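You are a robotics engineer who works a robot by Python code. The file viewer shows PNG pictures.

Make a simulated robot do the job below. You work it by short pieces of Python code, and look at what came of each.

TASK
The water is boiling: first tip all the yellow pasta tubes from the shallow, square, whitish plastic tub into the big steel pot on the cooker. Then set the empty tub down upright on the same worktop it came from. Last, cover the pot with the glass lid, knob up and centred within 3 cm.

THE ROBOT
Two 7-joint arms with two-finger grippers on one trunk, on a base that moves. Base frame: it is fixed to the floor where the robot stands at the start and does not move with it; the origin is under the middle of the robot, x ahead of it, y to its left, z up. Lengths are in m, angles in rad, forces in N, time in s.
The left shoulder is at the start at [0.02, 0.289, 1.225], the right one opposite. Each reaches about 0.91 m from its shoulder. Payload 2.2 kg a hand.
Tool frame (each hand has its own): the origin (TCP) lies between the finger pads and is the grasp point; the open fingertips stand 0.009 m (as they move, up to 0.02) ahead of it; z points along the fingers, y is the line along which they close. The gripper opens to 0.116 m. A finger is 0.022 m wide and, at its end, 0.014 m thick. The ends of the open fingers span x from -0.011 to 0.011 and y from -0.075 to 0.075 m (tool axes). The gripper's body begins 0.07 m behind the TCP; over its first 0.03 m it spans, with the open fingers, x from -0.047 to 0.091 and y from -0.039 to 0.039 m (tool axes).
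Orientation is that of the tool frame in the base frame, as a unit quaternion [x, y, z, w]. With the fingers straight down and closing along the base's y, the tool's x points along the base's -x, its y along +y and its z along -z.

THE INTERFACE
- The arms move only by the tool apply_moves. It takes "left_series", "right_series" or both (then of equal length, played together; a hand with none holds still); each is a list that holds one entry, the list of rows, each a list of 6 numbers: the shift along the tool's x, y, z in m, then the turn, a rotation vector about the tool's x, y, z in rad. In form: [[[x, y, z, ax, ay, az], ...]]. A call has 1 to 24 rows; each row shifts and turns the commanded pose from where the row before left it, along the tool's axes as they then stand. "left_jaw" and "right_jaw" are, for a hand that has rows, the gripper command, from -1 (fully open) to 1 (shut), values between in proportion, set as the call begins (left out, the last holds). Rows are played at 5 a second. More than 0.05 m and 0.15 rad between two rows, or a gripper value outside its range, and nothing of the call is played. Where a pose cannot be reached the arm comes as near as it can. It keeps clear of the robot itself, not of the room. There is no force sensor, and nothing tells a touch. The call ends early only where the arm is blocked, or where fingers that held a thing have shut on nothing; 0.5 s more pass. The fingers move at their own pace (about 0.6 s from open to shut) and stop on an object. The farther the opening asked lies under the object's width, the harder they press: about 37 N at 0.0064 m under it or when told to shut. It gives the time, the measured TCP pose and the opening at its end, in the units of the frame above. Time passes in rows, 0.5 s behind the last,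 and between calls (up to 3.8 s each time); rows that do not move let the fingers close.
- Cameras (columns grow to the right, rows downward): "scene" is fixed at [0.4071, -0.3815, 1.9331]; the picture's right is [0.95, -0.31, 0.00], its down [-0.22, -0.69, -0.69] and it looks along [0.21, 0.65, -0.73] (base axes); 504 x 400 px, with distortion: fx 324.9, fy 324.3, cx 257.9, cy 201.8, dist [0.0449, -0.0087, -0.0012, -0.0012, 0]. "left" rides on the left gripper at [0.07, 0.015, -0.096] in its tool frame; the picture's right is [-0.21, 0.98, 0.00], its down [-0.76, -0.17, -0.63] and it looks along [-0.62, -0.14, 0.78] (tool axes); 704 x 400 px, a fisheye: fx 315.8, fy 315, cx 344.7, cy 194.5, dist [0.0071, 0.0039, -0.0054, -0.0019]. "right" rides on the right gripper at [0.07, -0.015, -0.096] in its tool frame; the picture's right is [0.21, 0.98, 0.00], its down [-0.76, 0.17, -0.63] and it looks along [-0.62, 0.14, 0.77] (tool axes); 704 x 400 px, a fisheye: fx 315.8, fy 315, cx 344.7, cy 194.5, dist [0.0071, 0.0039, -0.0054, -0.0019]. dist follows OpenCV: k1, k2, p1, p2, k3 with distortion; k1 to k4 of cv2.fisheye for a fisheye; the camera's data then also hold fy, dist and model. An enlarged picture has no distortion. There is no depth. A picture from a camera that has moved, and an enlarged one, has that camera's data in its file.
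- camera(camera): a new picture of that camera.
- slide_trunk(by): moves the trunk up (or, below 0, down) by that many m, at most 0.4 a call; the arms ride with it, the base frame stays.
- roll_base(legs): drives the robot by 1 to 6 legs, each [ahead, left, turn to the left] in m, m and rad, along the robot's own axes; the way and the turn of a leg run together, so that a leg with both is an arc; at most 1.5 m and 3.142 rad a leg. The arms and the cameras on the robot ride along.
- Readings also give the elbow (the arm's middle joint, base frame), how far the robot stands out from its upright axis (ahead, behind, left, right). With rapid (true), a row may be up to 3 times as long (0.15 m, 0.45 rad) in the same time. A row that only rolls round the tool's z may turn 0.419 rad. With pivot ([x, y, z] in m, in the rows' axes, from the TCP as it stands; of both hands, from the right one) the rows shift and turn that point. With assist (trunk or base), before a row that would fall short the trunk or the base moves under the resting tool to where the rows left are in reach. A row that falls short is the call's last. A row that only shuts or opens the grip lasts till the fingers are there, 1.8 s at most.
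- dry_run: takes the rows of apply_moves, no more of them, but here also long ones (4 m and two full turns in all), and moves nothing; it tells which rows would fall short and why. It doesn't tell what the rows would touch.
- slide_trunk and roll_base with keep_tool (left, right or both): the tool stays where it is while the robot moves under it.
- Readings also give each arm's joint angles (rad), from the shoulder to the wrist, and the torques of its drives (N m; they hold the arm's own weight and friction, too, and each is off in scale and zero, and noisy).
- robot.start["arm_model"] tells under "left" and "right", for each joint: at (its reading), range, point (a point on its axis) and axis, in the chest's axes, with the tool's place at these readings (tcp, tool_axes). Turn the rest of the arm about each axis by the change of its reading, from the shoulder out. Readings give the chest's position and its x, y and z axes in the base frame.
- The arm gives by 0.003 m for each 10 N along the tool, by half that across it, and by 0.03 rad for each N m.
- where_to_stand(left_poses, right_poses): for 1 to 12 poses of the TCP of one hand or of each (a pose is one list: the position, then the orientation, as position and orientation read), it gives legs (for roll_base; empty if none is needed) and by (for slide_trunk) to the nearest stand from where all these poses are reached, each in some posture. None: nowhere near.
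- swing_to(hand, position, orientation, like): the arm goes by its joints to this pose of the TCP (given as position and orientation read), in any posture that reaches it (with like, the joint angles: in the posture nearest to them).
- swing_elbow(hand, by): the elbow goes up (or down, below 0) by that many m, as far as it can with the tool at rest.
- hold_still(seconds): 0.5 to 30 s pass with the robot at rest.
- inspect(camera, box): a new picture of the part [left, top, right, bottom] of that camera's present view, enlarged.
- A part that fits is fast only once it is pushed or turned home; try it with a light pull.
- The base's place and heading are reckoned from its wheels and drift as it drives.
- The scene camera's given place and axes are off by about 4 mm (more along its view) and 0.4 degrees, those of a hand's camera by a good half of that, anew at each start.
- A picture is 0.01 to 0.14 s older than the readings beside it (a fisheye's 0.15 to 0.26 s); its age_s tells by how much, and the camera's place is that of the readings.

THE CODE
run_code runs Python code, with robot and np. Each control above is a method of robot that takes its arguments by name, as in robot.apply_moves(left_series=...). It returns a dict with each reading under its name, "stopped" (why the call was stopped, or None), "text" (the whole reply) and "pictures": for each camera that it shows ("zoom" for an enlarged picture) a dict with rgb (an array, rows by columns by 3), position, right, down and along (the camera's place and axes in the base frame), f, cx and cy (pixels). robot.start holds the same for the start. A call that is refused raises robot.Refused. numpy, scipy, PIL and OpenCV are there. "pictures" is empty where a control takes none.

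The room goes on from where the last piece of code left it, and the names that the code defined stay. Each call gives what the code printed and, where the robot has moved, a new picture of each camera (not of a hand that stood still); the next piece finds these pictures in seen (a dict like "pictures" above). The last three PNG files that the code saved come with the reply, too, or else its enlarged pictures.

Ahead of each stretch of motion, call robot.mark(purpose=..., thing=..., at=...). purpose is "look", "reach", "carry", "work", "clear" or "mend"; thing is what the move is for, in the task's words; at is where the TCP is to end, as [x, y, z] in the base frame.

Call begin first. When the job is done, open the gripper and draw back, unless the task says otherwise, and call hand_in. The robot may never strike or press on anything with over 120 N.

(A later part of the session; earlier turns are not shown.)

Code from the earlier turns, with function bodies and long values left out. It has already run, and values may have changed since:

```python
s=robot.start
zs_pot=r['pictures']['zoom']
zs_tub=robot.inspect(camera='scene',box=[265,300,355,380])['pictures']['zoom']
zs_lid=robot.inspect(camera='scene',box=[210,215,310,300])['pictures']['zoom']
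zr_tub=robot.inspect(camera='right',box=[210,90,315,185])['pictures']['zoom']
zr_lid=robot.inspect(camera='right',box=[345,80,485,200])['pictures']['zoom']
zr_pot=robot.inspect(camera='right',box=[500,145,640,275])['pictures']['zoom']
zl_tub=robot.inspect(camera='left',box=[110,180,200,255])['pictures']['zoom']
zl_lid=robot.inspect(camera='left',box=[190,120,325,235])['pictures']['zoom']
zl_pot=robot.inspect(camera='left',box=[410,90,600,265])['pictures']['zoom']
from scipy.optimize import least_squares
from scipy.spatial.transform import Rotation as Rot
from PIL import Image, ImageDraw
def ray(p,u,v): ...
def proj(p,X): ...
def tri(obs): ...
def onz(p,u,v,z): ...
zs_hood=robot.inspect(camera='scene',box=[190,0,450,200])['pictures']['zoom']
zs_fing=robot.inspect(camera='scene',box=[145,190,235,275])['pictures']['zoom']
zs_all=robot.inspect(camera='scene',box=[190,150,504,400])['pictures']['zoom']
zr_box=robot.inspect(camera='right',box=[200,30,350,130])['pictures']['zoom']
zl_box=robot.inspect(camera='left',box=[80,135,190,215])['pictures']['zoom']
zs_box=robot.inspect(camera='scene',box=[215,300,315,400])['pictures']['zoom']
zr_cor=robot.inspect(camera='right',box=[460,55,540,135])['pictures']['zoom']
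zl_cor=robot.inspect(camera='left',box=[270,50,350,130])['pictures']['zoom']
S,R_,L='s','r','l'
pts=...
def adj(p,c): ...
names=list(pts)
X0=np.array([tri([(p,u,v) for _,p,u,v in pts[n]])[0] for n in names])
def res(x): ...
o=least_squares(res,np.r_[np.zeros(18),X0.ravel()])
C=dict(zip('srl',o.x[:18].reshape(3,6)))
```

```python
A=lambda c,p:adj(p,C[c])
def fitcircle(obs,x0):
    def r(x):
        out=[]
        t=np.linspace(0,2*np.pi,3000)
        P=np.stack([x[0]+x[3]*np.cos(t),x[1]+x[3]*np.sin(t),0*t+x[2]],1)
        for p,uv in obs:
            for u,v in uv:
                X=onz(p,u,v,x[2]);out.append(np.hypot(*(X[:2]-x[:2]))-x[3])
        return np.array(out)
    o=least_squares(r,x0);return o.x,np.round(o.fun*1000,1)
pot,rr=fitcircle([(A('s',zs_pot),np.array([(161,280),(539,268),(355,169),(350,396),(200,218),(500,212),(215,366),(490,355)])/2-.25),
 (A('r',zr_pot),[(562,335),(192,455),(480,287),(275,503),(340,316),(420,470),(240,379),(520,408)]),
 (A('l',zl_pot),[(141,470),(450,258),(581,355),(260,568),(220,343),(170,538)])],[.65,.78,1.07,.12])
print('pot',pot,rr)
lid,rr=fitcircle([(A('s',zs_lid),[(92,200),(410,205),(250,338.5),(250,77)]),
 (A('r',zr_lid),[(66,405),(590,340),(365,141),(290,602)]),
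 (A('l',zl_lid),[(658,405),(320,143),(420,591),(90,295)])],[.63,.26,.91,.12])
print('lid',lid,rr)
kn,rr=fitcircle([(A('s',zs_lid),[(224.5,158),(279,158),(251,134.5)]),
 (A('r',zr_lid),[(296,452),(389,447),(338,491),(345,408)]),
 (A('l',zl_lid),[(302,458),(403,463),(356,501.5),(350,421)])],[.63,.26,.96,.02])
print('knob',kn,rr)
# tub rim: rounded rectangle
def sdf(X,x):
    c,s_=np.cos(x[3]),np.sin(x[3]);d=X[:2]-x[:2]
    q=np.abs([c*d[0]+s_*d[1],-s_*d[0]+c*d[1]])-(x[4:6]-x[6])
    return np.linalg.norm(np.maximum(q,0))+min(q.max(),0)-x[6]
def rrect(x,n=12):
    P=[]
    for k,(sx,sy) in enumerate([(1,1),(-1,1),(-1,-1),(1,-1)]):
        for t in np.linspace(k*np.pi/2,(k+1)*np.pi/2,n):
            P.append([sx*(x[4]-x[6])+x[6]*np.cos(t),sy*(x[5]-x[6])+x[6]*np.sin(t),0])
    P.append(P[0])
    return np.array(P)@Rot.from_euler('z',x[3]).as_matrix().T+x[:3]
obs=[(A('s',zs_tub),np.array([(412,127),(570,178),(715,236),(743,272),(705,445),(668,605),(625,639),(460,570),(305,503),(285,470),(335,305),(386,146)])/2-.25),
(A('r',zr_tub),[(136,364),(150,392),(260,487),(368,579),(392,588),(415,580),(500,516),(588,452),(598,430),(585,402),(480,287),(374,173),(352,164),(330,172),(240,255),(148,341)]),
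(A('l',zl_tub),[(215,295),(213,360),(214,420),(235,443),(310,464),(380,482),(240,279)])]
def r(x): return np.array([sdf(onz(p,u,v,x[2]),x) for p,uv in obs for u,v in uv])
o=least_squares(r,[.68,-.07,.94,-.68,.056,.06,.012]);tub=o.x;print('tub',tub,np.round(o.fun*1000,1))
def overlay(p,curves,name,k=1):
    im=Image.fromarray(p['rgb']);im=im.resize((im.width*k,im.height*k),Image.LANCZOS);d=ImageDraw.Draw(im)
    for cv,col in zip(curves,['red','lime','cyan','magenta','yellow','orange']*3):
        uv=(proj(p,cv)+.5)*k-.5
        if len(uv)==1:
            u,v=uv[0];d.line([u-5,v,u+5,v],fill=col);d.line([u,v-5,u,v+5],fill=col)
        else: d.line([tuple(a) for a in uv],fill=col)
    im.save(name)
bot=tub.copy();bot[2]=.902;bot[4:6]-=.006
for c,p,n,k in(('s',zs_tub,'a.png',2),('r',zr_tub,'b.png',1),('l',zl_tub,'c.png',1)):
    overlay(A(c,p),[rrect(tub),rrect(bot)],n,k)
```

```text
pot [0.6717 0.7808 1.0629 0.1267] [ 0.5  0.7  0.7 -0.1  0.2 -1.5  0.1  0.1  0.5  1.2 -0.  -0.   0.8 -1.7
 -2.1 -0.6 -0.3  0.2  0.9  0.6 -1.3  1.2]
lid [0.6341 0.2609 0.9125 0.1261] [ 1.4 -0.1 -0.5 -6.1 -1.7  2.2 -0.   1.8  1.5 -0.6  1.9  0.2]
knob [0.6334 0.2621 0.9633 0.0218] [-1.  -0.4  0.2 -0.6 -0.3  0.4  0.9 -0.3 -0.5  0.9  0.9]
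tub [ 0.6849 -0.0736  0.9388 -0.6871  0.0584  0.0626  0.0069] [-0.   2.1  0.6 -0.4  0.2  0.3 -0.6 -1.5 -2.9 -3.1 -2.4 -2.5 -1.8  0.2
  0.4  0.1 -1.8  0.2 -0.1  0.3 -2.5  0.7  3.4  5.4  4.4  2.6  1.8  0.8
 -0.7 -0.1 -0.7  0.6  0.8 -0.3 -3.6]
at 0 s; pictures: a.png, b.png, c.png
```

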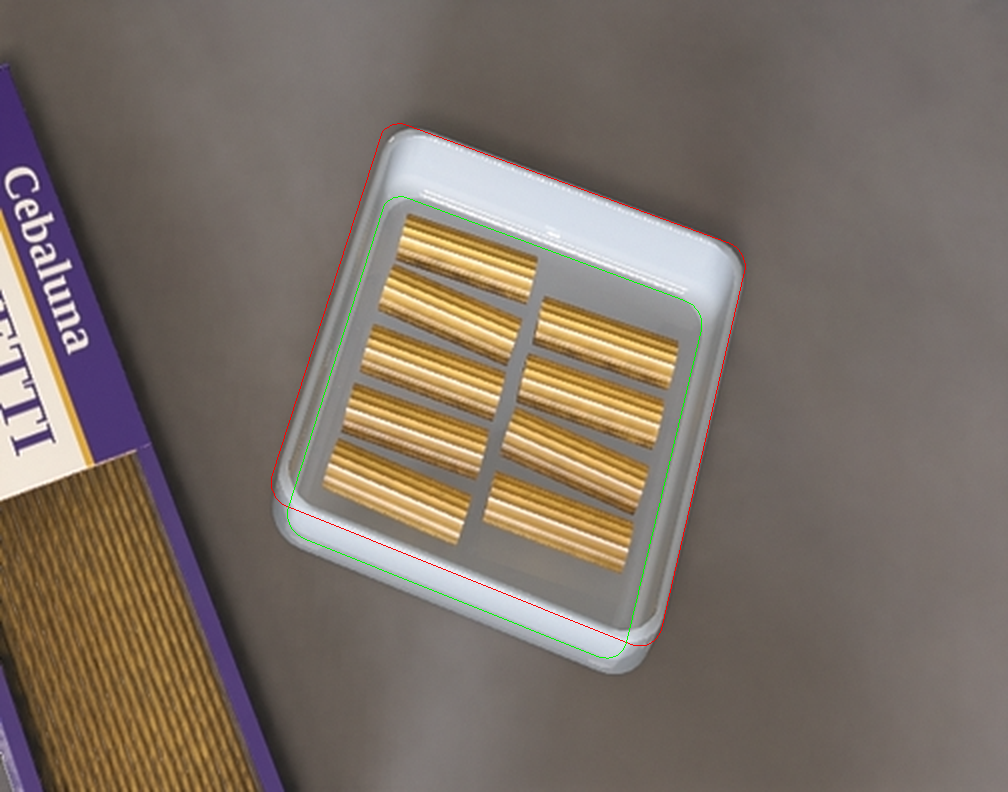

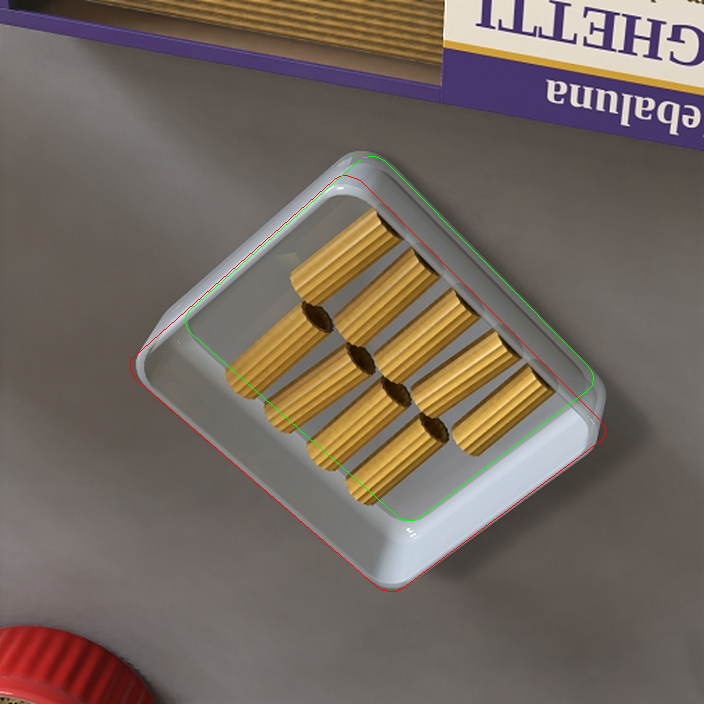

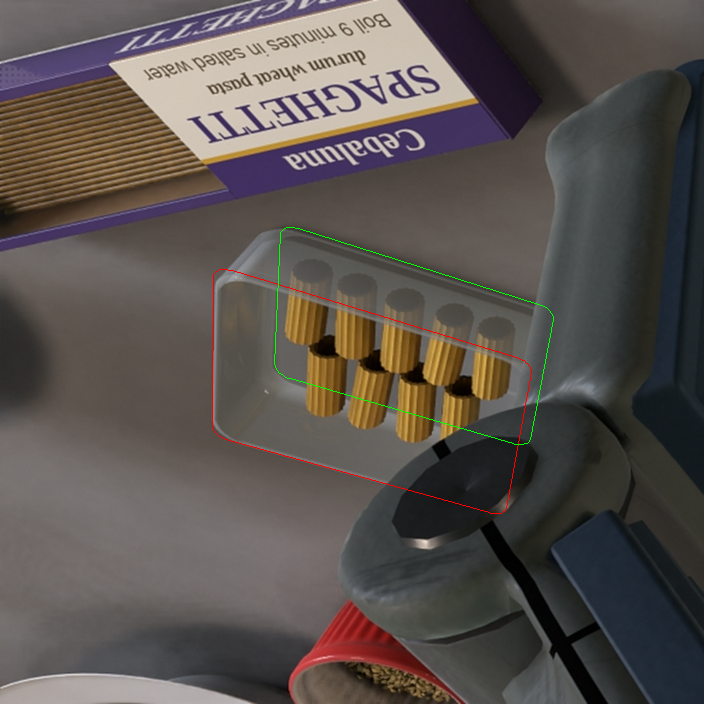

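```python
def crop(p,box,k,name,lo=40,hi=210):
    a=p['rgb'][box[1]:box[3],box[0]:box[2]].astype(float)
    a=np.clip((a-lo)/(hi-lo),0,1)*255
    Image.fromarray(a.astype(np.uint8)).resize((int(a.shape[1]*k),int(a.shape[0]*k)),Image.LANCZOS).save(name)
crop(zr_tub,[120,130,620,610],2,'a.png',70,190)
crop(zl_tub,[200,210,550,500],3,'b.png',50,150)
```

```text
at 0 s; pictures: a.png, b.png
```

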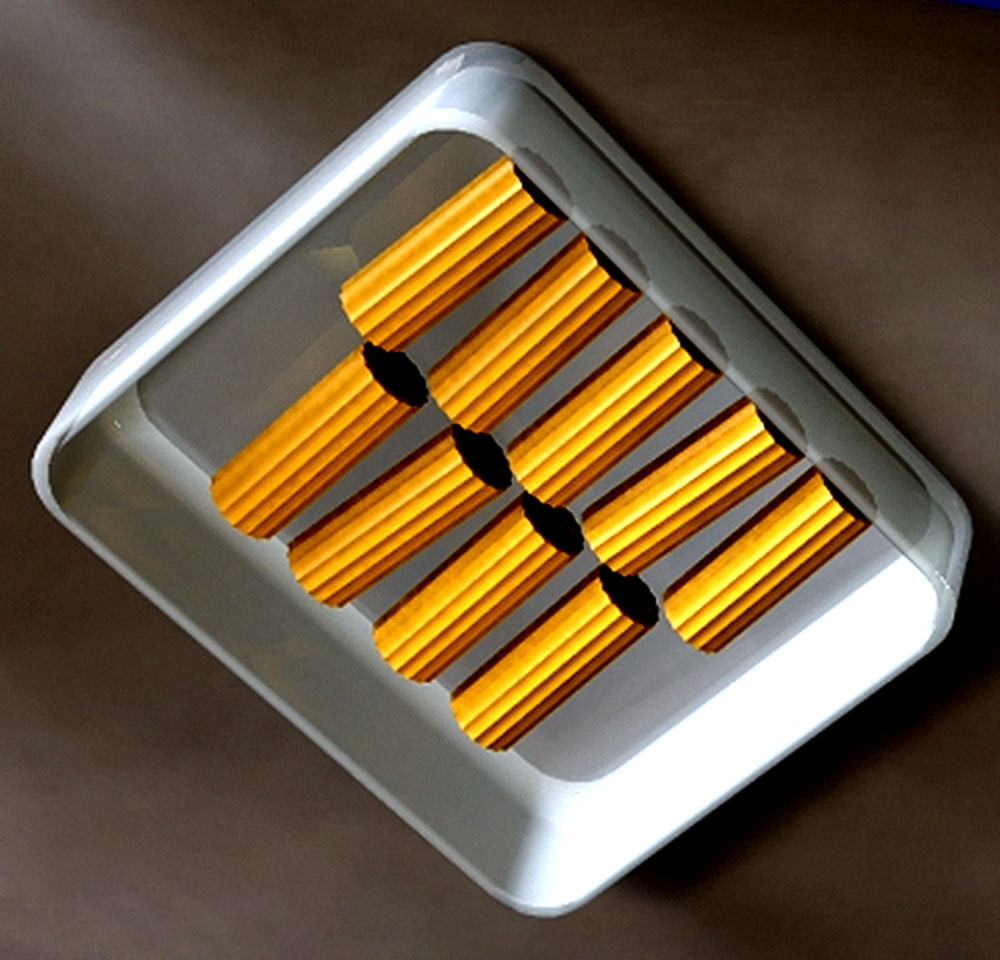

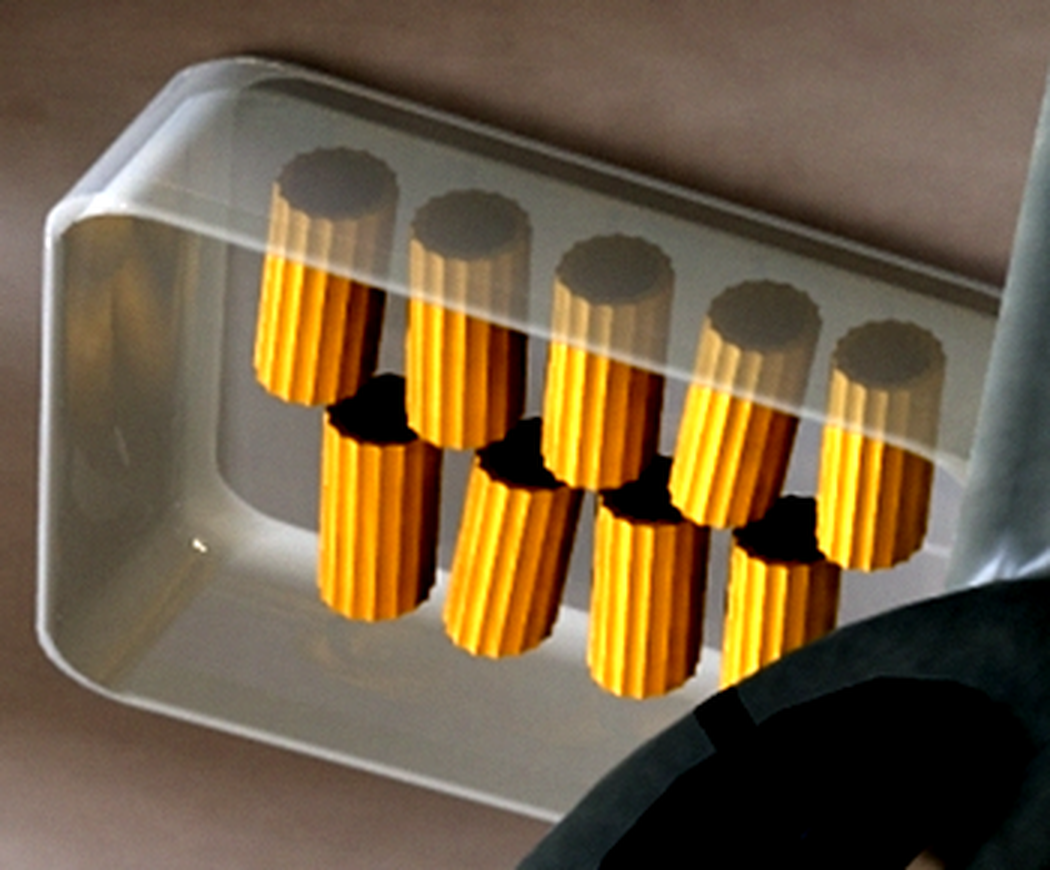

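```python
obs=[(A('s',zs_tub),np.array([(625,630),(460,560),(305,494),(290,465),(655,612),(412,134),(570,186),(712,241),(736,272)])/2-.25),
(A('r',zr_tub),np.array([(445,128),(505,155),(640,292),(800,459),(925,582),(937,610),(925,638),(750,772),(580,898),(545,907),(510,895),(300,712),(62,505),(48,468),(62,440),(240,288),(410,140)])/2-.25+[120,130]),
(A('l',zl_tub),np.array([(110,213),(265,252),(530,335),(800,417),(54,260),(48,610),(110,690),(300,743),(550,812)])/3-.33+[200,210])]
def r(x): return np.array([sdf(onz(p,u,v,x[2]),x) for p,uv in obs for u,v in uv])
o=least_squares(r,[.68,-.07,.94,-.68,.056,.06,.012]);tub=o.x;print('tub inner',tub,np.round(o.fun*1000,1))
out=tub.copy();out[4:7]+=.002
bot=out.copy();bot[2]=.905;bot[4:6]-=.002
for c,p,n,k in(('s',zs_tub,'a.png',2),('r',zr_tub,'b.png',1),('l',zl_tub,'c.png',1)):
    overlay(A(c,p),[rrect(tub),rrect(out),rrect(bot)],n,k)
Rt=Rot.from_euler('z',tub[3]).as_matrix()
for a,b in [((402,237),(532,282)),((386,288),(514,340)),((367,347),(500,395)),((349,407),(482,455)),((331,465),(465,520)),((538,322),(674,365)),((523,380),(659,425)),((508,432),(641,490)),((492,497),(628,547))]:
    print([Rt.T@(onz(A('s',zs_tub),u/2,v/2,.915)-tub[:3]) for u,v in(a,b)])
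# hood corner
for y in(.38,.40,.43):
    o_,d=ray(A('s',zs_hood),221/2,165/2);print('hood',o_+d*(y-o_[1])/d[1])
    o_,d=ray(A('s',zs_hood),878/2,91/2);print('hood back',o_+d*(y-o_[1])/d[1])
print(onz(A('s',zs_all),690/2,425/2,.902))
```

```text
tub inner [ 0.686  -0.0737  0.9392 -0.6949  0.0551  0.0608  0.0111] [ 0.1 -1.6 -1.4  0.   0.3  0.5  0.7  0.2  0.4  0.3  0.1 -0.1 -0.9 -0.5
 -0.3 -0.9 -0.3  0.  -0.  -0.5 -0.7 -0.   0.4  0.2 -0.   0.1  0.1  0.7
  0.4  0.7  0.9  0.6  0.6  0.  -0.4]
[array([-0.0445,  0.0367, -0.0242]), array([-0.0024,  0.0382, -0.0242])]
[array([-0.0445,  0.0191, -0.0242]), array([-0.0028,  0.0184, -0.0242])]
[array([-0.0446, -0.0007, -0.0242]), array([-0.0023,  0.0005, -0.0242])]
[array([-0.0443, -0.0203, -0.0242]), array([-0.0025, -0.0189, -0.0242])]
[array([-0.0442, -0.0388, -0.0242]), array([-0.0021, -0.0391, -0.0242])]
[array([ 0.0027,  0.0267, -0.0242]), array([ 0.0452,  0.0295, -0.0242])]
[array([ 0.0031,  0.0076, -0.0242]), array([ 0.0452,  0.01  , -0.0242])]
[array([ 0.003 , -0.0093, -0.0242]), array([ 0.0448, -0.0109, -0.0242])]
[array([ 0.0037, -0.0296, -0.0242]), array([ 0.0452, -0.0284, -0.0242])]
hood [0.6322 0.38   1.6327]
hood back [1.0993 0.38   1.6293]
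hood [0.6381 0.4    1.6248]
hood back [1.1174 0.4    1.6214]
hood [0.6468 0.43   1.613 ]
hood back [1.1445 0.43   1.6094]
[1.0841 0.0092 0.902 ]
at 0 s; pictures: a.png, b.png, c.png
```

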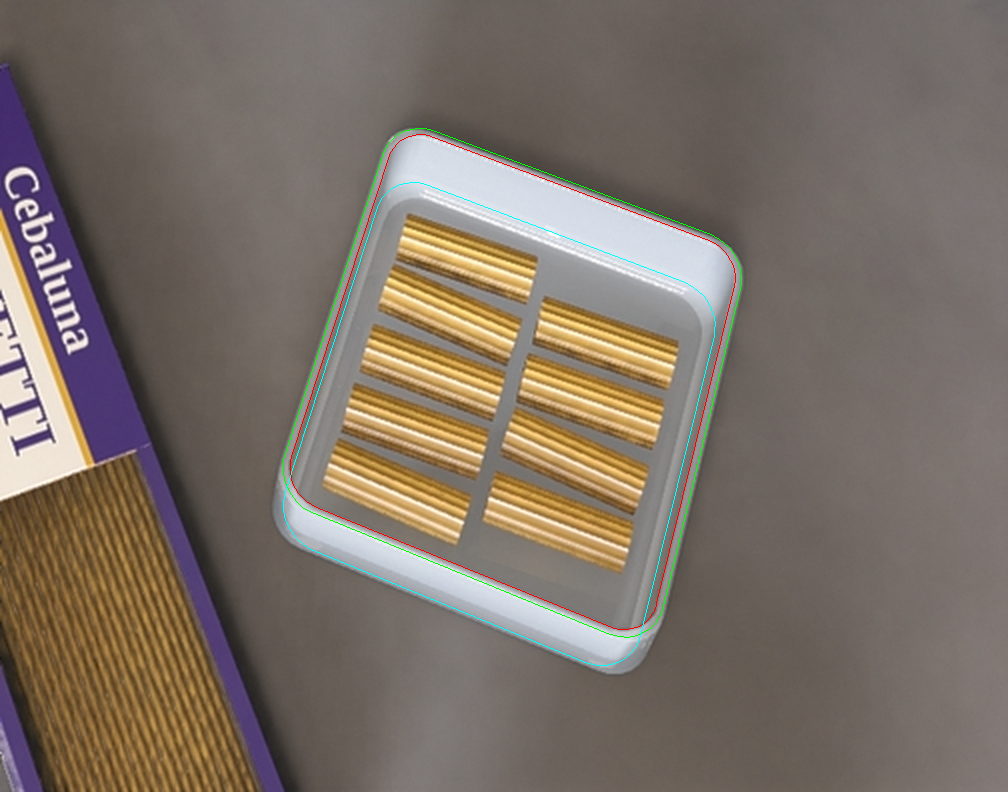

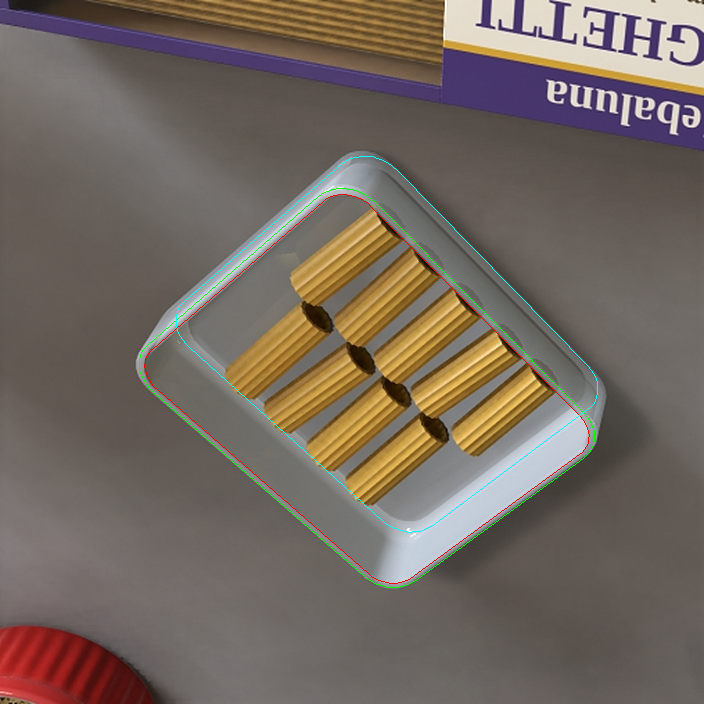

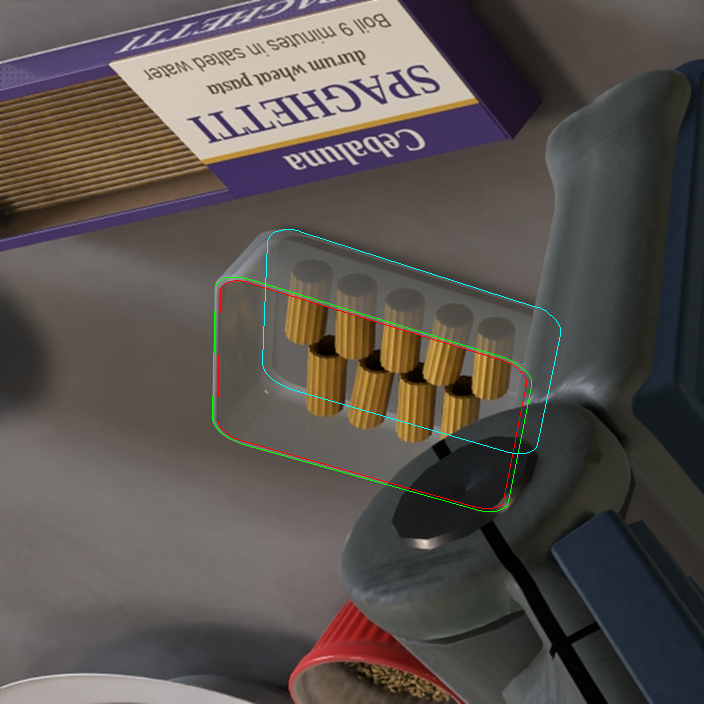

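```python
zs_base=robot.inspect(camera='scene',box=[0,200,260,400])['pictures']['zoom']
zl_base=robot.inspect(camera='left',box=[100,0,300,130])['pictures']['zoom']
zs_arm=robot.inspect(camera='scene',box=[0,30,220,210])['pictures']['zoom']
Image.fromarray(zs_base['rgb']).resize((1008,792),Image.LANCZOS).save('a.png')
Image.fromarray(zl_base['rgb']).save('b.png')
Image.fromarray(zs_arm['rgb']).resize((1008,792),Image.LANCZOS).save('c.png')
print(tri([(A('r',zr_cor),228,228),(A('l',zl_cor),540,95)]))
```

```text
(array([0.4581, 0.4647, 0.7072]), [0.0001, 0.0001])
at 0 s; pictures: a.png, b.png, c.png
```

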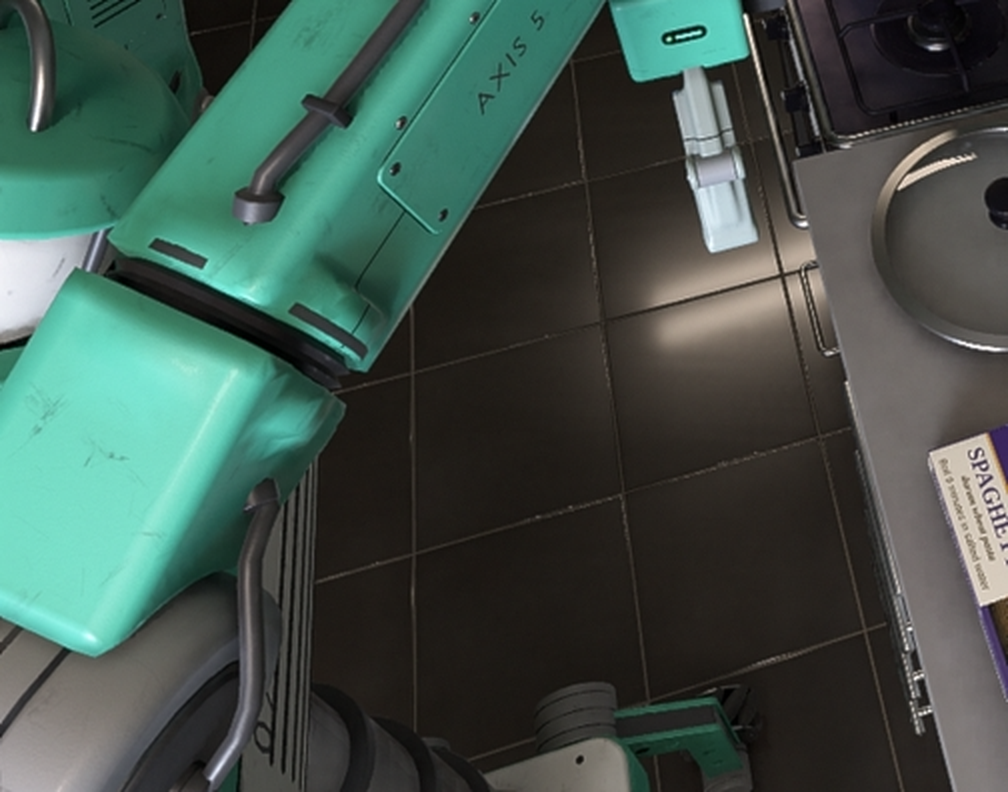

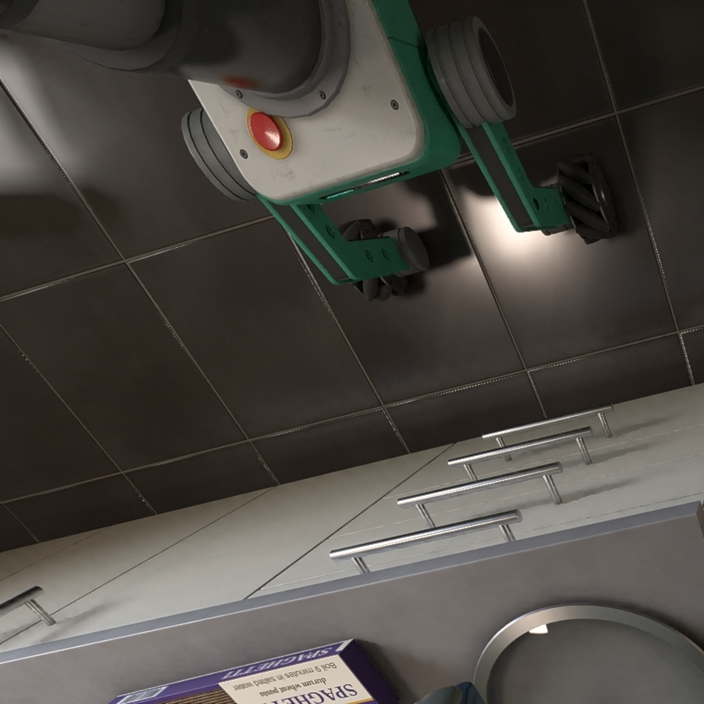

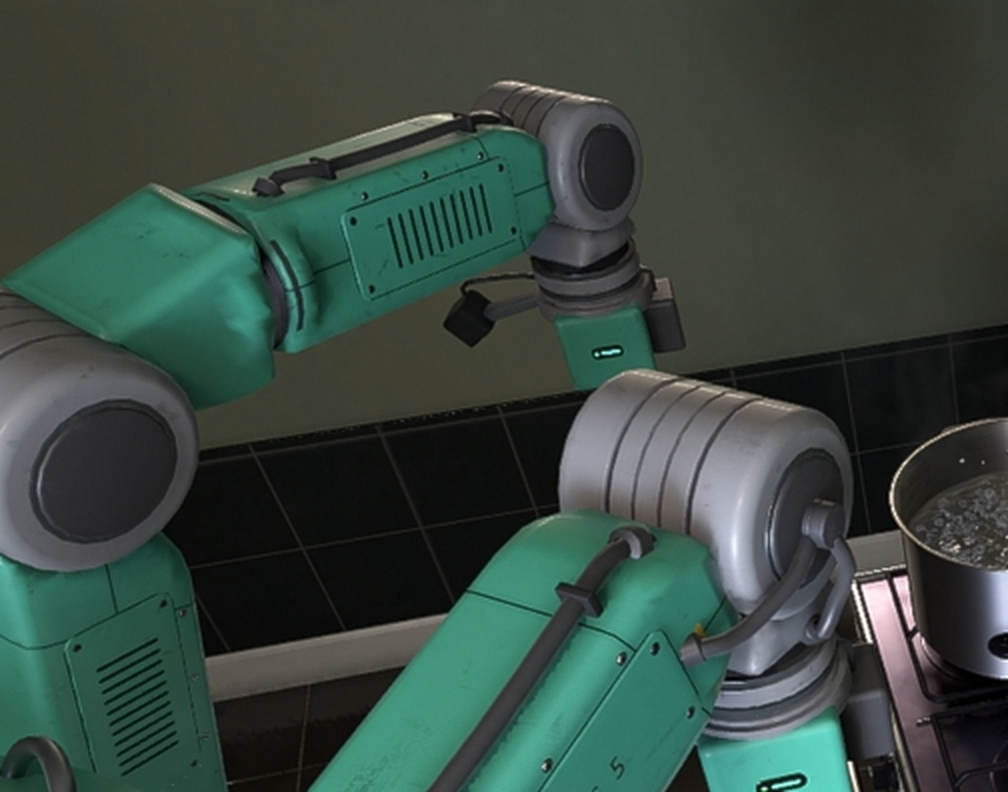

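```python
print('wheel front',onz(A('s',zs_base),768/2,735/2,.06),onz(A('l',zl_base),600,242,.06))
print('handles',tri([(A('r',zr_box),593,172),(A('l',zl_box),510,123)]), tri([(A('s',zs_fing),676/2,712/2),(A('r',zr_cor),88,62)]))
from scipy.spatial.transform import Slerp
def T(p,Rm):
    M=np.eye(4);M[:3,:3]=Rm;M[:3,3]=p;return M
def Rx(a):return Rot.from_euler('x',a,degrees=True).as_matrix()
def Ry(a):return Rot.from_euler('y',a,degrees=True).as_matrix()
def Rz(a):return Rot.from_euler('z',a,degrees=True).as_matrix()
DOWN=np.diag([-1.,1,-1])
def pose(r,h='left'):return T(r[h+'_position'],Rot.from_quat(r[h+'_orientation']).as_matrix())
def row(Ta,Tb):
    D=np.linalg.inv(Ta)@Tb
    return [float(v) for v in np.r_[D[:3,3],Rot.from_matrix(D[:3,:3]).as_rotvec()]]
def rows(T0,Ts):
    out=[]
    for t in Ts: out.append(row(T0,t));T0=t
    return out
LEAN=35
G=T([0.003,-0.062,-0.003],Ry(-LEAN)@DOWN)   # tool in tub frame (origin: rim centre)
print(G)
Ttub=T(tub[:3],Rz(np.degrees(tub[3])))
def pourT(th,psi,be,back,h,pot=pot):
    Rm=Rz(psi)@Rx(-be)@Ry(th)
    lip=pot[:3]-back*(Rz(psi)@[1,0,0])+[0,0,h]
    return T(lip-Rm@[0.056,0,0],Rm)
def up(Tm,dz):
    Tm=Tm.copy();Tm[2,3]+=dz;return Tm
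def shift(Tm,b):
    Tm=Tm.copy();Tm[:3,3]+=b;return Tm
T0=pose(s)
def plan(psi,ll=12,ly=15):
    g=Ttub@G
    Rl=Rz(ly)@Ry(-ll)@DOWN
    return [up(g,.09),g,up(g,.08),T([.68,.35,1.08],Rz(-50))@G,pourT(0,psi,0,.04,.08)@G,pourT(45,psi,10,.04,.06)@G,pourT(90,psi,10,.04,.03)@G,pourT(135,psi,10,.04,.06)@G,pourT(60,psi,5,.04,.08)@G,T([.68,.45,1.1],Rz(-50))@G,up(g,.06),g,up(g,.1),
      T([.633,.262,1.05],Rl),T([.633,.262,.96],Rl),T([.65,.45,1.15],Rl),T([pot[0],pot[1],1.16],Rl),T([pot[0],pot[1],1.11],Rl)]
for b in([.09,.13,0],):
    for psi in(-65,):
        r=robot.dry_run(left_series=[rows(T0,[shift(t,-np.array(b)) for t in plan(psi)])])
        print(b,psi,r)
```

```text
wheel front [0.2795 0.1516 0.06  ] [0.2758 0.1944 0.06  ]
handles (array([0.457 , 0.0146, 0.8032]), [0.001, 0.001]) (array([0.4276, 0.3559, 0.7783]), [0.0228, 0.0228])
[[-0.8192  0.      0.5736  0.003 ]
 [ 0.      1.      0.     -0.062 ]
 [-0.5736  0.     -0.8192 -0.003 ]
 [ 0.      0.      0.      1.    ]]
Traceback (most recent call last):
  File "code13", line 39, in <module>
    r=robot.dry_run(left_series=[rows(T0,[shift(t,-np.array(b)) for t in plan(psi)])])
Refused: row 16 goes too far
at 0 s; pictures: scene
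```

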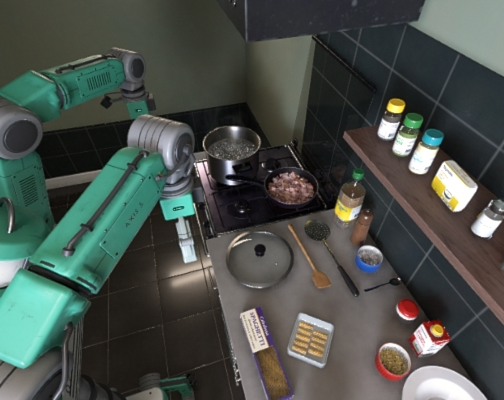

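```python
for b in([.09,.13,0],):
    for psi in(-65,):
        P=[shift(t,-np.array(b)) for t in plan(psi)]
        r=robot.dry_run(left_series=[rows(T0,P[:13])]);print(b,psi,r)
        r=robot.dry_run(left_series=[rows(T0,P[10:])]);print(b,psi,r['text'])
```

```text
[0.09, 0.13, 0] -65 {'stopped': None, 'text': "left hand would fall short: row 1, 2, 3, 4, 11 (row 1: the arm would meet the robot's body; short by 0.704 m and 0.75 rad; no clear posture reaches the last pose from here; it does with the base -0.071 m ahead and -0.071 to the left; it does with the tool turned by [-0.157, 0.14, -0.157] rad about the base axes; with assist the robot looks for a place from which the rows are in reach)", 'left hand would fall short': "row 1, 2, 3, 4, 11 (row 1: the arm would meet the robot's body; short by 0.704 m and 0.75 rad; no clear posture reaches the last pose from here; it does with the base -0.071 m ahead and -0.071 to the left; it does with the tool turned by [-0.157, 0.14, -0.157] rad about the base axes; with assist the robot looks for a place from which the rows are in reach)", 'pictures': {}}
[0.09, 0.13, 0] -65 left hand would fall short: row 1, 2, 3, 4 (row 1: the arm would meet the robot's body; short by 0.71 m and 0.75 rad; another posture of the arm reaches the last pose; with assist the robot looks for a place from which the rows are in reach)
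at 0 s; pictures: scene
```

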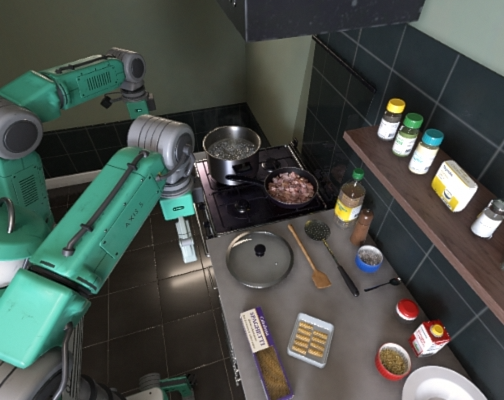

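```python
AM=s['arm_model']
CH0=T(s['chest position'],np.array(s['chest axes']).T)
def rotm(a,t):
    K=np.array([[0,-a[2],a[1]],[a[2],0,-a[0]],[-a[1],a[0],0]]);return np.eye(3)+np.sin(t)*K+(1-np.cos(t))*K@K
AMn={h:dict(at=np.array(m['at']),pt=np.array(m['point']),ax=np.array(m['axis'])/np.linalg.norm(m['axis'],axis=1)[:,None],rg=np.array(m['range']),T=T(m['tcp'],Rot.from_matrix(np.array(m['tool_axes']).T).as_matrix())) for h,m in AM.items()}
def fk(h,q,CH=CH0):
    m=AMn[h];M=CH.copy();P=[]
    for i in range(7):
        P.append(M[:3,:3]@m['pt'][i]+M[:3,3])
        Rm=rotm(m['ax'][i],q[i]-m['at'][i]);M=M@T(m['pt'][i]-Rm@m['pt'][i],Rm)
    return M@m['T'],np.array(P)
print(fk('left',s['left_joint angles']))
def perr(M,Tt):return np.r_[M[:3,3]-Tt[:3,3],0.3*Rot.from_matrix(M[:3,:3]@Tt[:3,:3].T).as_rotvec()]
def ik(h,Tt,q0,CH=CH0,ez=None,w=0.003):
    m=AMn[h];q0=np.clip(q0,m['rg'][:,0]+.021,m['rg'][:,1]-.021)
    def f(q):
        M,P=fk(h,q,CH)
        return np.r_[perr(M,Tt),w*(q-q0),0 if ez is None else 0.1*(P[3,2]-ez)]
    o=least_squares(f,q0,bounds=(m['rg'][:,0]+.02,m['rg'][:,1]-.02))
    return o.x,np.linalg.norm(o.fun[:6]),fk(h,o.x,CH)[1]
def stand(x,y,yaw,dz=0):return T([x,y,dz],Rz(yaw))
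B=stand(.06,.13,-15)
CH=B@CH0
print('right pts',fk('right',s['right_joint angles'],CH))
print('left pts',fk('left',s['left_joint angles'],CH))
P=plan(-60,ll=8)
q=np.array([1.6,0.2,-1.4,1.0,1.0,-1.0,-.8])
for t in P:
    q,e,J=ik('left',t,q,CH,ez=1.3);print(np.round(q,2),round(e,4),J[3],J[5],round(np.linalg.norm(J[5]-J[1]),3))
Bi=np.linalg.inv(B)
r=robot.dry_run(left_series=[rows(T0,[Bi@t for t in P[:13]])]);print(r['text'])
```

```text
(array([[-1.    , -0.0001,  0.0024,  0.345 ],
       [-0.0001,  1.    ,  0.0022,  0.5174],
       [-0.0024,  0.0022, -1.    ,  1.3511],
       [ 0.    ,  0.    ,  0.    ,  1.    ]]), array([[0.0207, 0.2169, 1.2239],
       [0.0207, 0.2898, 1.2239],
       [0.0428, 0.2769, 1.33  ],
       [0.1157, 0.2695, 1.576 ],
       [0.1945, 0.3477, 1.591 ],
       [0.3444, 0.517 , 1.5587],
       [0.3446, 0.5171, 1.5037]]))
right pts (array([[-0.9662,  0.2579,  0.001 ,  0.4531],
       [ 0.2579,  0.9662,  0.0012,  0.0697],
       [-0.0006,  0.0015, -1.    ,  1.4284],
       [ 0.    ,  0.    ,  0.    ,  1.    ]]), array([[ 0.0245, -0.0825,  1.2239],
       [ 0.0056, -0.1529,  1.2238],
       [ 0.0532, -0.1466,  1.3219],
       [ 0.1851, -0.1118,  1.5393],
       [ 0.2706, -0.0605,  1.5905],
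       [ 0.4529,  0.0694,  1.636 ],
       [ 0.4529,  0.0695,  1.581 ]]))
left pts (array([[-0.966 ,  0.2587,  0.0029,  0.5271],
       [ 0.2587,  0.966 ,  0.0015,  0.5405],
       [-0.0024,  0.0022, -1.    ,  1.3511],
       [ 0.    ,  0.    ,  0.    ,  1.    ]]), array([[0.1361, 0.3342, 1.2239],
       [0.155 , 0.4046, 1.2239],
       [0.173 , 0.3864, 1.33  ],
       [0.2415, 0.3604, 1.576 ],
       [0.3378, 0.4155, 1.591 ],
       [0.5265, 0.5403, 1.5587],
       [0.5267, 0.5403, 1.5037]]))
[ 2.15 -0.38  0.48  1.24 -0.79 -0.35  0.75] 0.0011 [0.3998 0.1848 1.3826] [ 0.5582 -0.0475  1.196 ] 0.606
[ 1.91 -0.32  0.56  1.18 -1.38 -0.39  1.15] 0.0002 [0.4392 0.1928 1.3121] [ 0.5574 -0.0471  1.1062] 0.616
[ 1.84 -0.08  1.04  1.24 -1.67 -0.77  1.06] 0.0001 [0.4799 0.259  1.3057] [ 0.5572 -0.047   1.1862] 0.606
[ 2.16  1.17  0.95  2.1  -1.6  -0.81  0.32] 0.0001 [0.3809 0.6815 1.2997] [0.558  0.3991 1.247 ] 0.404
[ 0.88  1.77  2.3   1.01 -0.88 -1.61 -1.45] 0.0005 [0.2244 0.7599 1.2718] [0.5115 0.9331 1.3099] 0.643
[ 0.91  1.62  2.55  1.3  -1.72 -1.99 -1.16] 0.0536 [0.2634 0.7527 1.2455] [0.5819 0.802  1.3454] 0.596
[ 0.59  1.67  2.55  1.64 -2.23 -1.99 -1.15] 0.1238 [0.2594 0.7532 1.2549] [0.5912 0.6916 1.2531] 0.523
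[ 0.26  1.78  2.55  1.8  -2.84 -1.99 -1.39] 0.191 [0.2576 0.7494 1.287 ] [0.5626 0.6611 1.1726] 0.484
[ 0.86  1.67  2.55  1.48 -1.9  -1.99 -1.11] 0.072 [0.2524 0.7552 1.2552] [0.577  0.749  1.3473] 0.559
[ 1.96  1.45  1.27  2.05 -1.48 -1.02 -0.02] 0.0003 [0.3154 0.7321 1.2434] [0.5582 0.499  1.2672] 0.416
[ 1.82 -0.09  1.01  1.23 -1.7  -0.74  1.08] 0.0001 [0.4806 0.2553 1.2955] [ 0.5572 -0.0469  1.1663] 0.607
[ 1.84 -0.23  0.72  1.18 -1.57 -0.5   1.18] 0.0001 [0.459  0.2149 1.2951] [ 0.5572 -0.0469  1.1062] 0.616
[ 1.83 -0.05  1.12  1.25 -1.7  -0.84  1.02] 0.0 [0.484  0.2676 1.304 ] [ 0.5572 -0.0469  1.2062] 0.605
[ 1.89  0.78  1.24  1.84 -1.52 -1.41  1.55] 0.0001 [0.4749 0.5624 1.3025] [0.6051 0.2546 1.2556] 0.475
[ 1.88  0.71  0.98  1.83 -1.57 -1.15  1.6 ] 0.0 [0.4856 0.5411 1.2981] [0.6051 0.2546 1.1656] 0.478
[ 2.1   1.17  1.27  1.79 -1.46 -1.65  1.12] 0.0 [0.3852 0.6771 1.3024] [0.622  0.4426 1.3556] 0.487
[ 2.5   1.36  0.82  1.11 -1.52 -1.66  0.2 ] 0.0001 [0.3187 0.7244 1.2895] [0.6438 0.7733 1.3656] 0.628
[ 2.68  1.35  0.44  1.16 -1.41 -1.48  0.22] 0.0001 [0.3101 0.7277 1.294 ] [0.6438 0.7734 1.3156] 0.619
left hand would fall short: row 1 (row 1: the arm would meet the other arm; short by 0.249 m and 0.244 rad; another posture of the arm reaches the last pose; with assist the robot looks for a place from which the rows are in reach)
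at 0 s; pictures: scene
```

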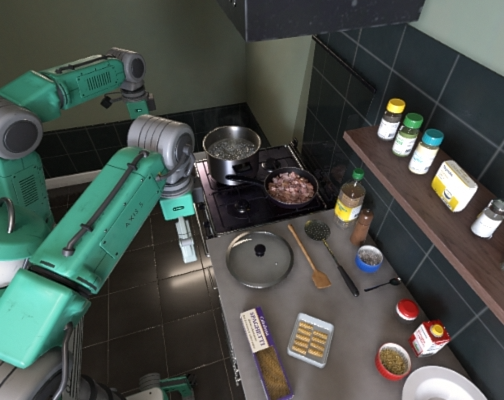

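```python
def pourT(th,psi,be,lip):
    Rm=Rz(psi)@Rx(-be)@Ry(th)
    return T(np.array(lip)-Rm@[0.056,0,0],Rm)
def plan2(psi,ll=8,ly=10):
    g=Ttub@G
    Rl=Rz(ly)@Ry(-ll)@DOWN
    lip=pot[:3]-0.04*(Rz(psi)@[1,0,0])
    Z=np.array([0,0,1.])
    a=[T([.62,.33,1.10],Rz(-28)@Ry(-20)@DOWN),up(g,.08),g,up(g,.07),T([.70,.35,1.09],Rz(-48))@G,pourT(0,-60,8,lip+[0,-.08,.075])@G,pourT(35,(psi-60)/2,8,lip+[0,-.02,.06])@G,pourT(70,psi,8,lip+.04*Z)@G,pourT(100,psi,8,lip+.025*Z)@G,pourT(135,psi,8,lip+.05*Z)@G,pourT(60,psi+10,5,lip+[0,-.04,.08])@G,T([.68,.45,1.12],Rz(-50))@G,up(g,.06),g,up(g,.09)]
    b=[T([.633,.262,1.05],Rl),T([.633,.262,.96],Rl),T([.65,.45,1.15],Rl),T([pot[0],pot[1],1.16],Rl),T([pot[0],pot[1],1.11],Rl)]
    return a,b
for st in([.06,.13,-15],[.06,.17,-15],[.06,.10,-15],[.07,.13,-10],[.05,.17,-20]):
    B=stand(*st);Bi=np.linalg.inv(B);sh=fk('left',s['left_joint angles'],B@CH0)[1][1]
    for psi in(-75,-90):
        a,b=plan2(psi)
        print(st,psi,np.round([np.linalg.norm(t[:3,3]-.2076*t[:3,2]-sh) for t in a+b],2))
        print('  ',robot.dry_run(left_series=[rows(T0,[Bi@t for t in a])])['text'])
    print('  lid',robot.dry_run(left_series=[rows(T0,[Bi@t for t in a[:4]+b])])['text'])
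```

```text
[0.06, 0.13, -15] -75 [0.41 0.61 0.62 0.61 0.42 0.61 0.64 0.6  0.56 0.55 0.6  0.42 0.61 0.62
 0.61 0.47 0.48 0.49 0.63 0.62]
   left hand would fall short: row 2 (row 2: the arm would meet the robot's body; short by 0.24 m and 0.175 rad; another posture of the arm reaches the last pose; with assist the robot looks for a place from which the rows are in reach)
[0.06, 0.13, -15] -90 [0.41 0.61 0.62 0.61 0.42 0.62 0.66 0.59 0.52 0.5  0.6  0.42 0.61 0.62
 0.61 0.47 0.48 0.49 0.63 0.62]
   left hand would fall short: row 2 (row 2: the arm would meet the robot's body; short by 0.24 m and 0.175 rad; another posture of the arm reaches the last pose; with assist the robot looks for a place from which the rows are in reach)
  lid left hand would fall short: row 2 (row 2: the arm would meet the robot's body; short by 0.24 m and 0.175 rad; another posture of the arm reaches the last pose; with assist the robot looks for a place from which the rows are in reach)
[0.06, 0.17, -15] -75 [0.42 0.64 0.65 0.64 0.43 0.58 0.62 0.58 0.55 0.53 0.58 0.41 0.64 0.65
 0.64 0.49 0.49 0.48 0.61 0.6 ]
   left hand would fall short: row 2 (row 2: the arm would meet the robot's body; short by 0.284 m and 0.192 rad; another posture of the arm reaches the last pose; with assist the robot looks for a place from which the rows are in reach)
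[0.06, 0.17, -15] -90 [0.42 0.64 0.65 0.64 0.43 0.59 0.63 0.57 0.51 0.49 0.58 0.41 0.64 0.65
 0.64 0.49 0.49 0.48 0.61 0.6 ]
   left hand would fall short: row 2 (row 2: the arm would meet the robot's body; short by 0.284 m and 0.192 rad; another posture of the arm reaches the last pose; with assist the robot looks for a place from which the rows are in reach)
  lid left hand would fall short: row 2 (row 2: the arm would meet the robot's body; short by 0.284 m and 0.192 rad; another posture of the arm reaches the last pose; with assist the robot looks for a place from which the rows are in reach)
[0.06, 0.1, -15] -75 [0.41 0.58 0.59 0.58 0.42 0.63 0.66 0.62 0.57 0.56 0.62 0.43 0.59 0.59
 0.58 0.47 0.47 0.49 0.65 0.64]
   left hand would fall short: row 2 (row 2: the arm would meet the robot's body; short by 0.203 m and 0.157 rad; another posture of the arm reaches the last pose; with assist the robot looks for a place from which the rows are in reach)
[0.06, 0.1, -15] -90 [0.41 0.58 0.59 0.58 0.42 0.64 0.68 0.61 0.54 0.51 0.61 0.43 0.59 0.59
 0.58 0.47 0.47 0.49 0.65 0.64]
   left hand would fall short: row 2 (row 2: the arm would meet the robot's body; short by 0.203 m and 0.157 rad; another posture of the arm reaches the last pose; with assist the robot looks for a place from which the rows are in reach)
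  lid left hand would fall short: row 2 (row 2: the arm would meet the robot's body; short by 0.203 m and 0.157 rad; another posture of the arm reaches the last pose; with assist the robot looks for a place from which the rows are in reach)
[0.07, 0.13, -10] -75 [0.43 0.62 0.63 0.62 0.44 0.62 0.65 0.61 0.57 0.56 0.61 0.43 0.62 0.63
 0.62 0.49 0.49 0.5  0.64 0.63]
   left hand would fall short: row 2 (row 2: the arm would meet the robot's body; short by 0.277 m and 0.209 rad; another posture of the arm reaches the last pose; with assist the robot looks for a place from which the rows are in reach)
[0.07, 0.13, -10] -90 [0.43 0.62 0.63 0.62 0.44 0.62 0.67 0.6  0.53 0.51 0.61 0.43 0.62 0.63
 0.62 0.49 0.49 0.5  0.64 0.63]
   left hand would fall short: row 2 (row 2: the arm would meet the robot's body; short by 0.277 m and 0.209 rad; another posture of the arm reaches the last pose; with assist the robot looks for a place from which the rows are in reach)
  lid left hand would fall short: row 2 (row 2: the arm would meet the robot's body; short by 0.277 m and 0.209 rad; another posture of the arm reaches the last pose; with assist the robot looks for a place from which the rows are in reach)
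[0.05, 0.17, -20] -75 [0.4  0.62 0.63 0.62 0.41 0.58 0.61 0.57 0.54 0.52 0.57 0.4  0.62 0.63
 0.62 0.47 0.47 0.47 0.6  0.59]
   left hand would fall short: row 2 (row 2: the arm would meet the robot's body; short by 0.253 m and 0.192 rad; another posture of the arm reaches the last pose; with assist the robot looks for a place from which the rows are in reach)
[0.05, 0.17, -20] -90 [0.4  0.62 0.63 0.62 0.41 0.59 0.63 0.56 0.5  0.48 0.57 0.4  0.62 0.63
 0.62 0.47 0.47 0.47 0.6  0.59]
   left hand would fall short: row 2 (row 2: the arm would meet the robot's body; short by 0.253 m and 0.192 rad; another posture of the arm reaches the last pose; with assist the robot looks for a place from which the rows are in reach)
  lid left hand would fall short: row 2 (row 2: the arm would meet the robot's body; short by 0.253 m and 0.192 rad; another posture of the arm reaches the last pose; with assist the robot looks for a place from which the rows are in reach)
at 0 s; pictures: scene
```

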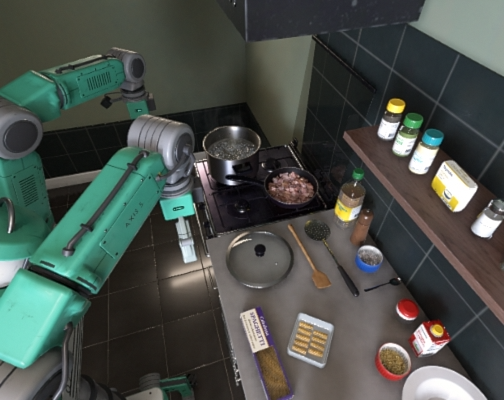

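```python
B=stand(.06,.13,-15);Bi=np.linalg.inv(B);CH=B@CH0
a,b=plan2(-80)
g=Ttub@G
for via in ([[.70,.40,1.12]],[[.75,.35,1.10]],[[.70,.35,1.06],[.72,.1,1.03]],[[.55,.5,1.12],[.68,.2,1.03]]):
    for Rv in (Rz(-28)@Ry(-20)@DOWN,Rz(-15)@DOWN):
        print(via,robot.dry_run(left_series=[rows(T0,[Bi@t for t in [T(v,Rv) for v in via]+a[1:3]])])['text'][:150])
q0=np.array(s['left_joint angles'])
for ez in(1.2,1.28,1.34):
    q1,e,J=ik('left',up(g,.08),[1.84,-0.08,1.04,1.24,-1.67,-0.77,1.06],CH,ez=ez)
    print(ez,q1,e)
    for t in np.linspace(0,1,9):
        M,J=fk('left',q0+(q1-q0)*t,CH);print('  ',M[:3,3],J[3],J[5])
```

```text
[[0.7, 0.4, 1.12]] left hand would fall short: row 2 (row 2: the arm would meet the robot's body; short by 0.23 m and 0.14 rad; another posture of the arm reaches the la
[[0.7, 0.4, 1.12]] left hand would fall short: row 2 (row 2: the arm would meet the robot's body; short by 0.218 m and 0.314 rad; another posture of the arm reaches the 
[[0.75, 0.35, 1.1]] left hand would fall short: row 2 (row 2: the arm would meet the robot's body; short by 0.22 m and 0.157 rad; another posture of the arm reaches the l
[[0.75, 0.35, 1.1]] left hand would fall short: row 2 (row 2: the arm would meet the robot's body; short by 0.194 m and 0.297 rad; another posture of the arm reaches the 
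[[0.7, 0.35, 1.06], [0.72, 0.1, 1.03]] left hand would fall short: row 3 (row 3: the arm would meet the robot's body; short by 0.223 m and 0.314 rad; another posture of the arm reaches the 
[[0.7, 0.35, 1.06], [0.72, 0.1, 1.03]] left hand would fall short: row 3 (row 3: the arm would meet the robot's body; short by 0.057 m and 0.192 rad; another posture of the arm reaches the 
[[0.55, 0.5, 1.12], [0.68, 0.2, 1.03]] left hand would fall short: row 3 (row 3: the arm would meet the robot's body; short by 0.244 m and 0.262 rad; another posture of the arm reaches the 
[[0.55, 0.5, 1.12], [0.68, 0.2, 1.03]] left hand would fall short: row 3 (row 3: the arm would meet the other arm; short by 0.17 m and 0.384 rad; another posture of the arm reaches the last
1.2 [ 1.5233  0.0136  1.5303  1.242  -2.0784 -1.11    0.9233] 3.399126268306543e-05
   [0.5271 0.5405 1.3511] [0.2415 0.3604 1.576 ] [0.5265 0.5403 1.5587]
   [0.578  0.4918 1.2817] [0.3046 0.3423 1.5513] [0.6208 0.433  1.4761]
   [0.6242 0.4307 1.2077] [0.3597 0.325  1.5158] [0.6681 0.3218 1.3789]
   [0.6583 0.3492 1.129 ] [0.4055 0.3095 1.4721] [0.6719 0.2157 1.2874]
   [0.6712 0.2473 1.0541] [0.4417 0.2968 1.4229] [0.6443 0.1219 1.2173]
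   [0.662  0.1332 0.9982] [0.4685 0.2875 1.3702] [0.6029 0.0456 1.1769]
   [0.642  0.022  0.9747] [0.4867 0.2822 1.3158] [ 0.5661 -0.0093  1.1654]
   [ 0.6315 -0.0689  0.9852] [0.4969 0.2813 1.2607] [ 0.5485 -0.0406  1.1733]
   [ 0.6486 -0.1233  1.0161] [0.4997 0.285  1.2055] [ 0.5572 -0.0469  1.1862]
1.28 [ 1.7644 -0.0416  1.1639  1.2419 -1.7849 -0.8603  1.0359] 1.3076350564003595e-05
   [0.5271 0.5405 1.3511] [0.2415 0.3604 1.576 ] [0.5265 0.5403 1.5587]
   [0.5796 0.5026 1.2967] [0.294  0.3439 1.5562] [0.609  0.448  1.4948]
   [0.6315 0.451  1.2375] [0.341  0.3277 1.5287] [0.6588 0.3517 1.4178]
   [0.6757 0.3795 1.172 ] [0.3818 0.3125 1.495 ] [0.6763 0.2572 1.3397]
   [0.7028 0.2874 1.1045] [0.416  0.299  1.4567] [0.6668 0.1696 1.2716]
   [0.7074 0.1801 1.0456] [0.4434 0.2876 1.4151] [0.6393 0.0929 1.2212]
   [0.692  0.0677 1.0071] [0.4645 0.2787 1.3715] [0.6049 0.03   1.1917]
   [ 0.6673 -0.0375  0.9974] [0.4797 0.2726 1.3268] [ 0.5746 -0.017   1.182 ]
   [ 0.6486 -0.1233  1.0162] [0.4895 0.2696 1.2816] [ 0.5572 -0.0469  1.1862]
1.34 [ 1.9495 -0.1573  0.8579  1.2422 -1.4896 -0.6264  1.059 ] 3.744866664536294e-05
   [0.5271 0.5405 1.3511] [0.2415 0.3604 1.576 ] [0.5265 0.5403 1.5587]
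   [0.5816 0.5093 1.3105] [0.2847 0.3419 1.5596] [0.5982 0.4568 1.5107]
   [0.6378 0.4628 1.2648] [0.324  0.3237 1.5374] [0.6468 0.3695 1.4501]
   [0.6887 0.3961 1.2115] [0.3589 0.3061 1.5105] [0.671  0.2824 1.3842]
   [0.7247 0.3087 1.1522] [0.3889 0.2895 1.4797] [0.6724 0.199  1.3206]
   [0.738  0.2046 1.0938] [0.414  0.2743 1.4461] [0.6553 0.1224 1.2656]
   [0.7261 0.0914 1.0459] [0.4341 0.2608 1.4105] [0.6256 0.055  1.2239]
   [ 0.693  -0.0211  1.018 ] [0.4496 0.2491 1.3738] [ 0.5905 -0.0018  1.1976]
   [ 0.6486 -0.1232  1.0162] [0.4607 0.2394 1.3365] [ 0.5572 -0.0469  1.1862]
at 0 s; pictures: scene
```

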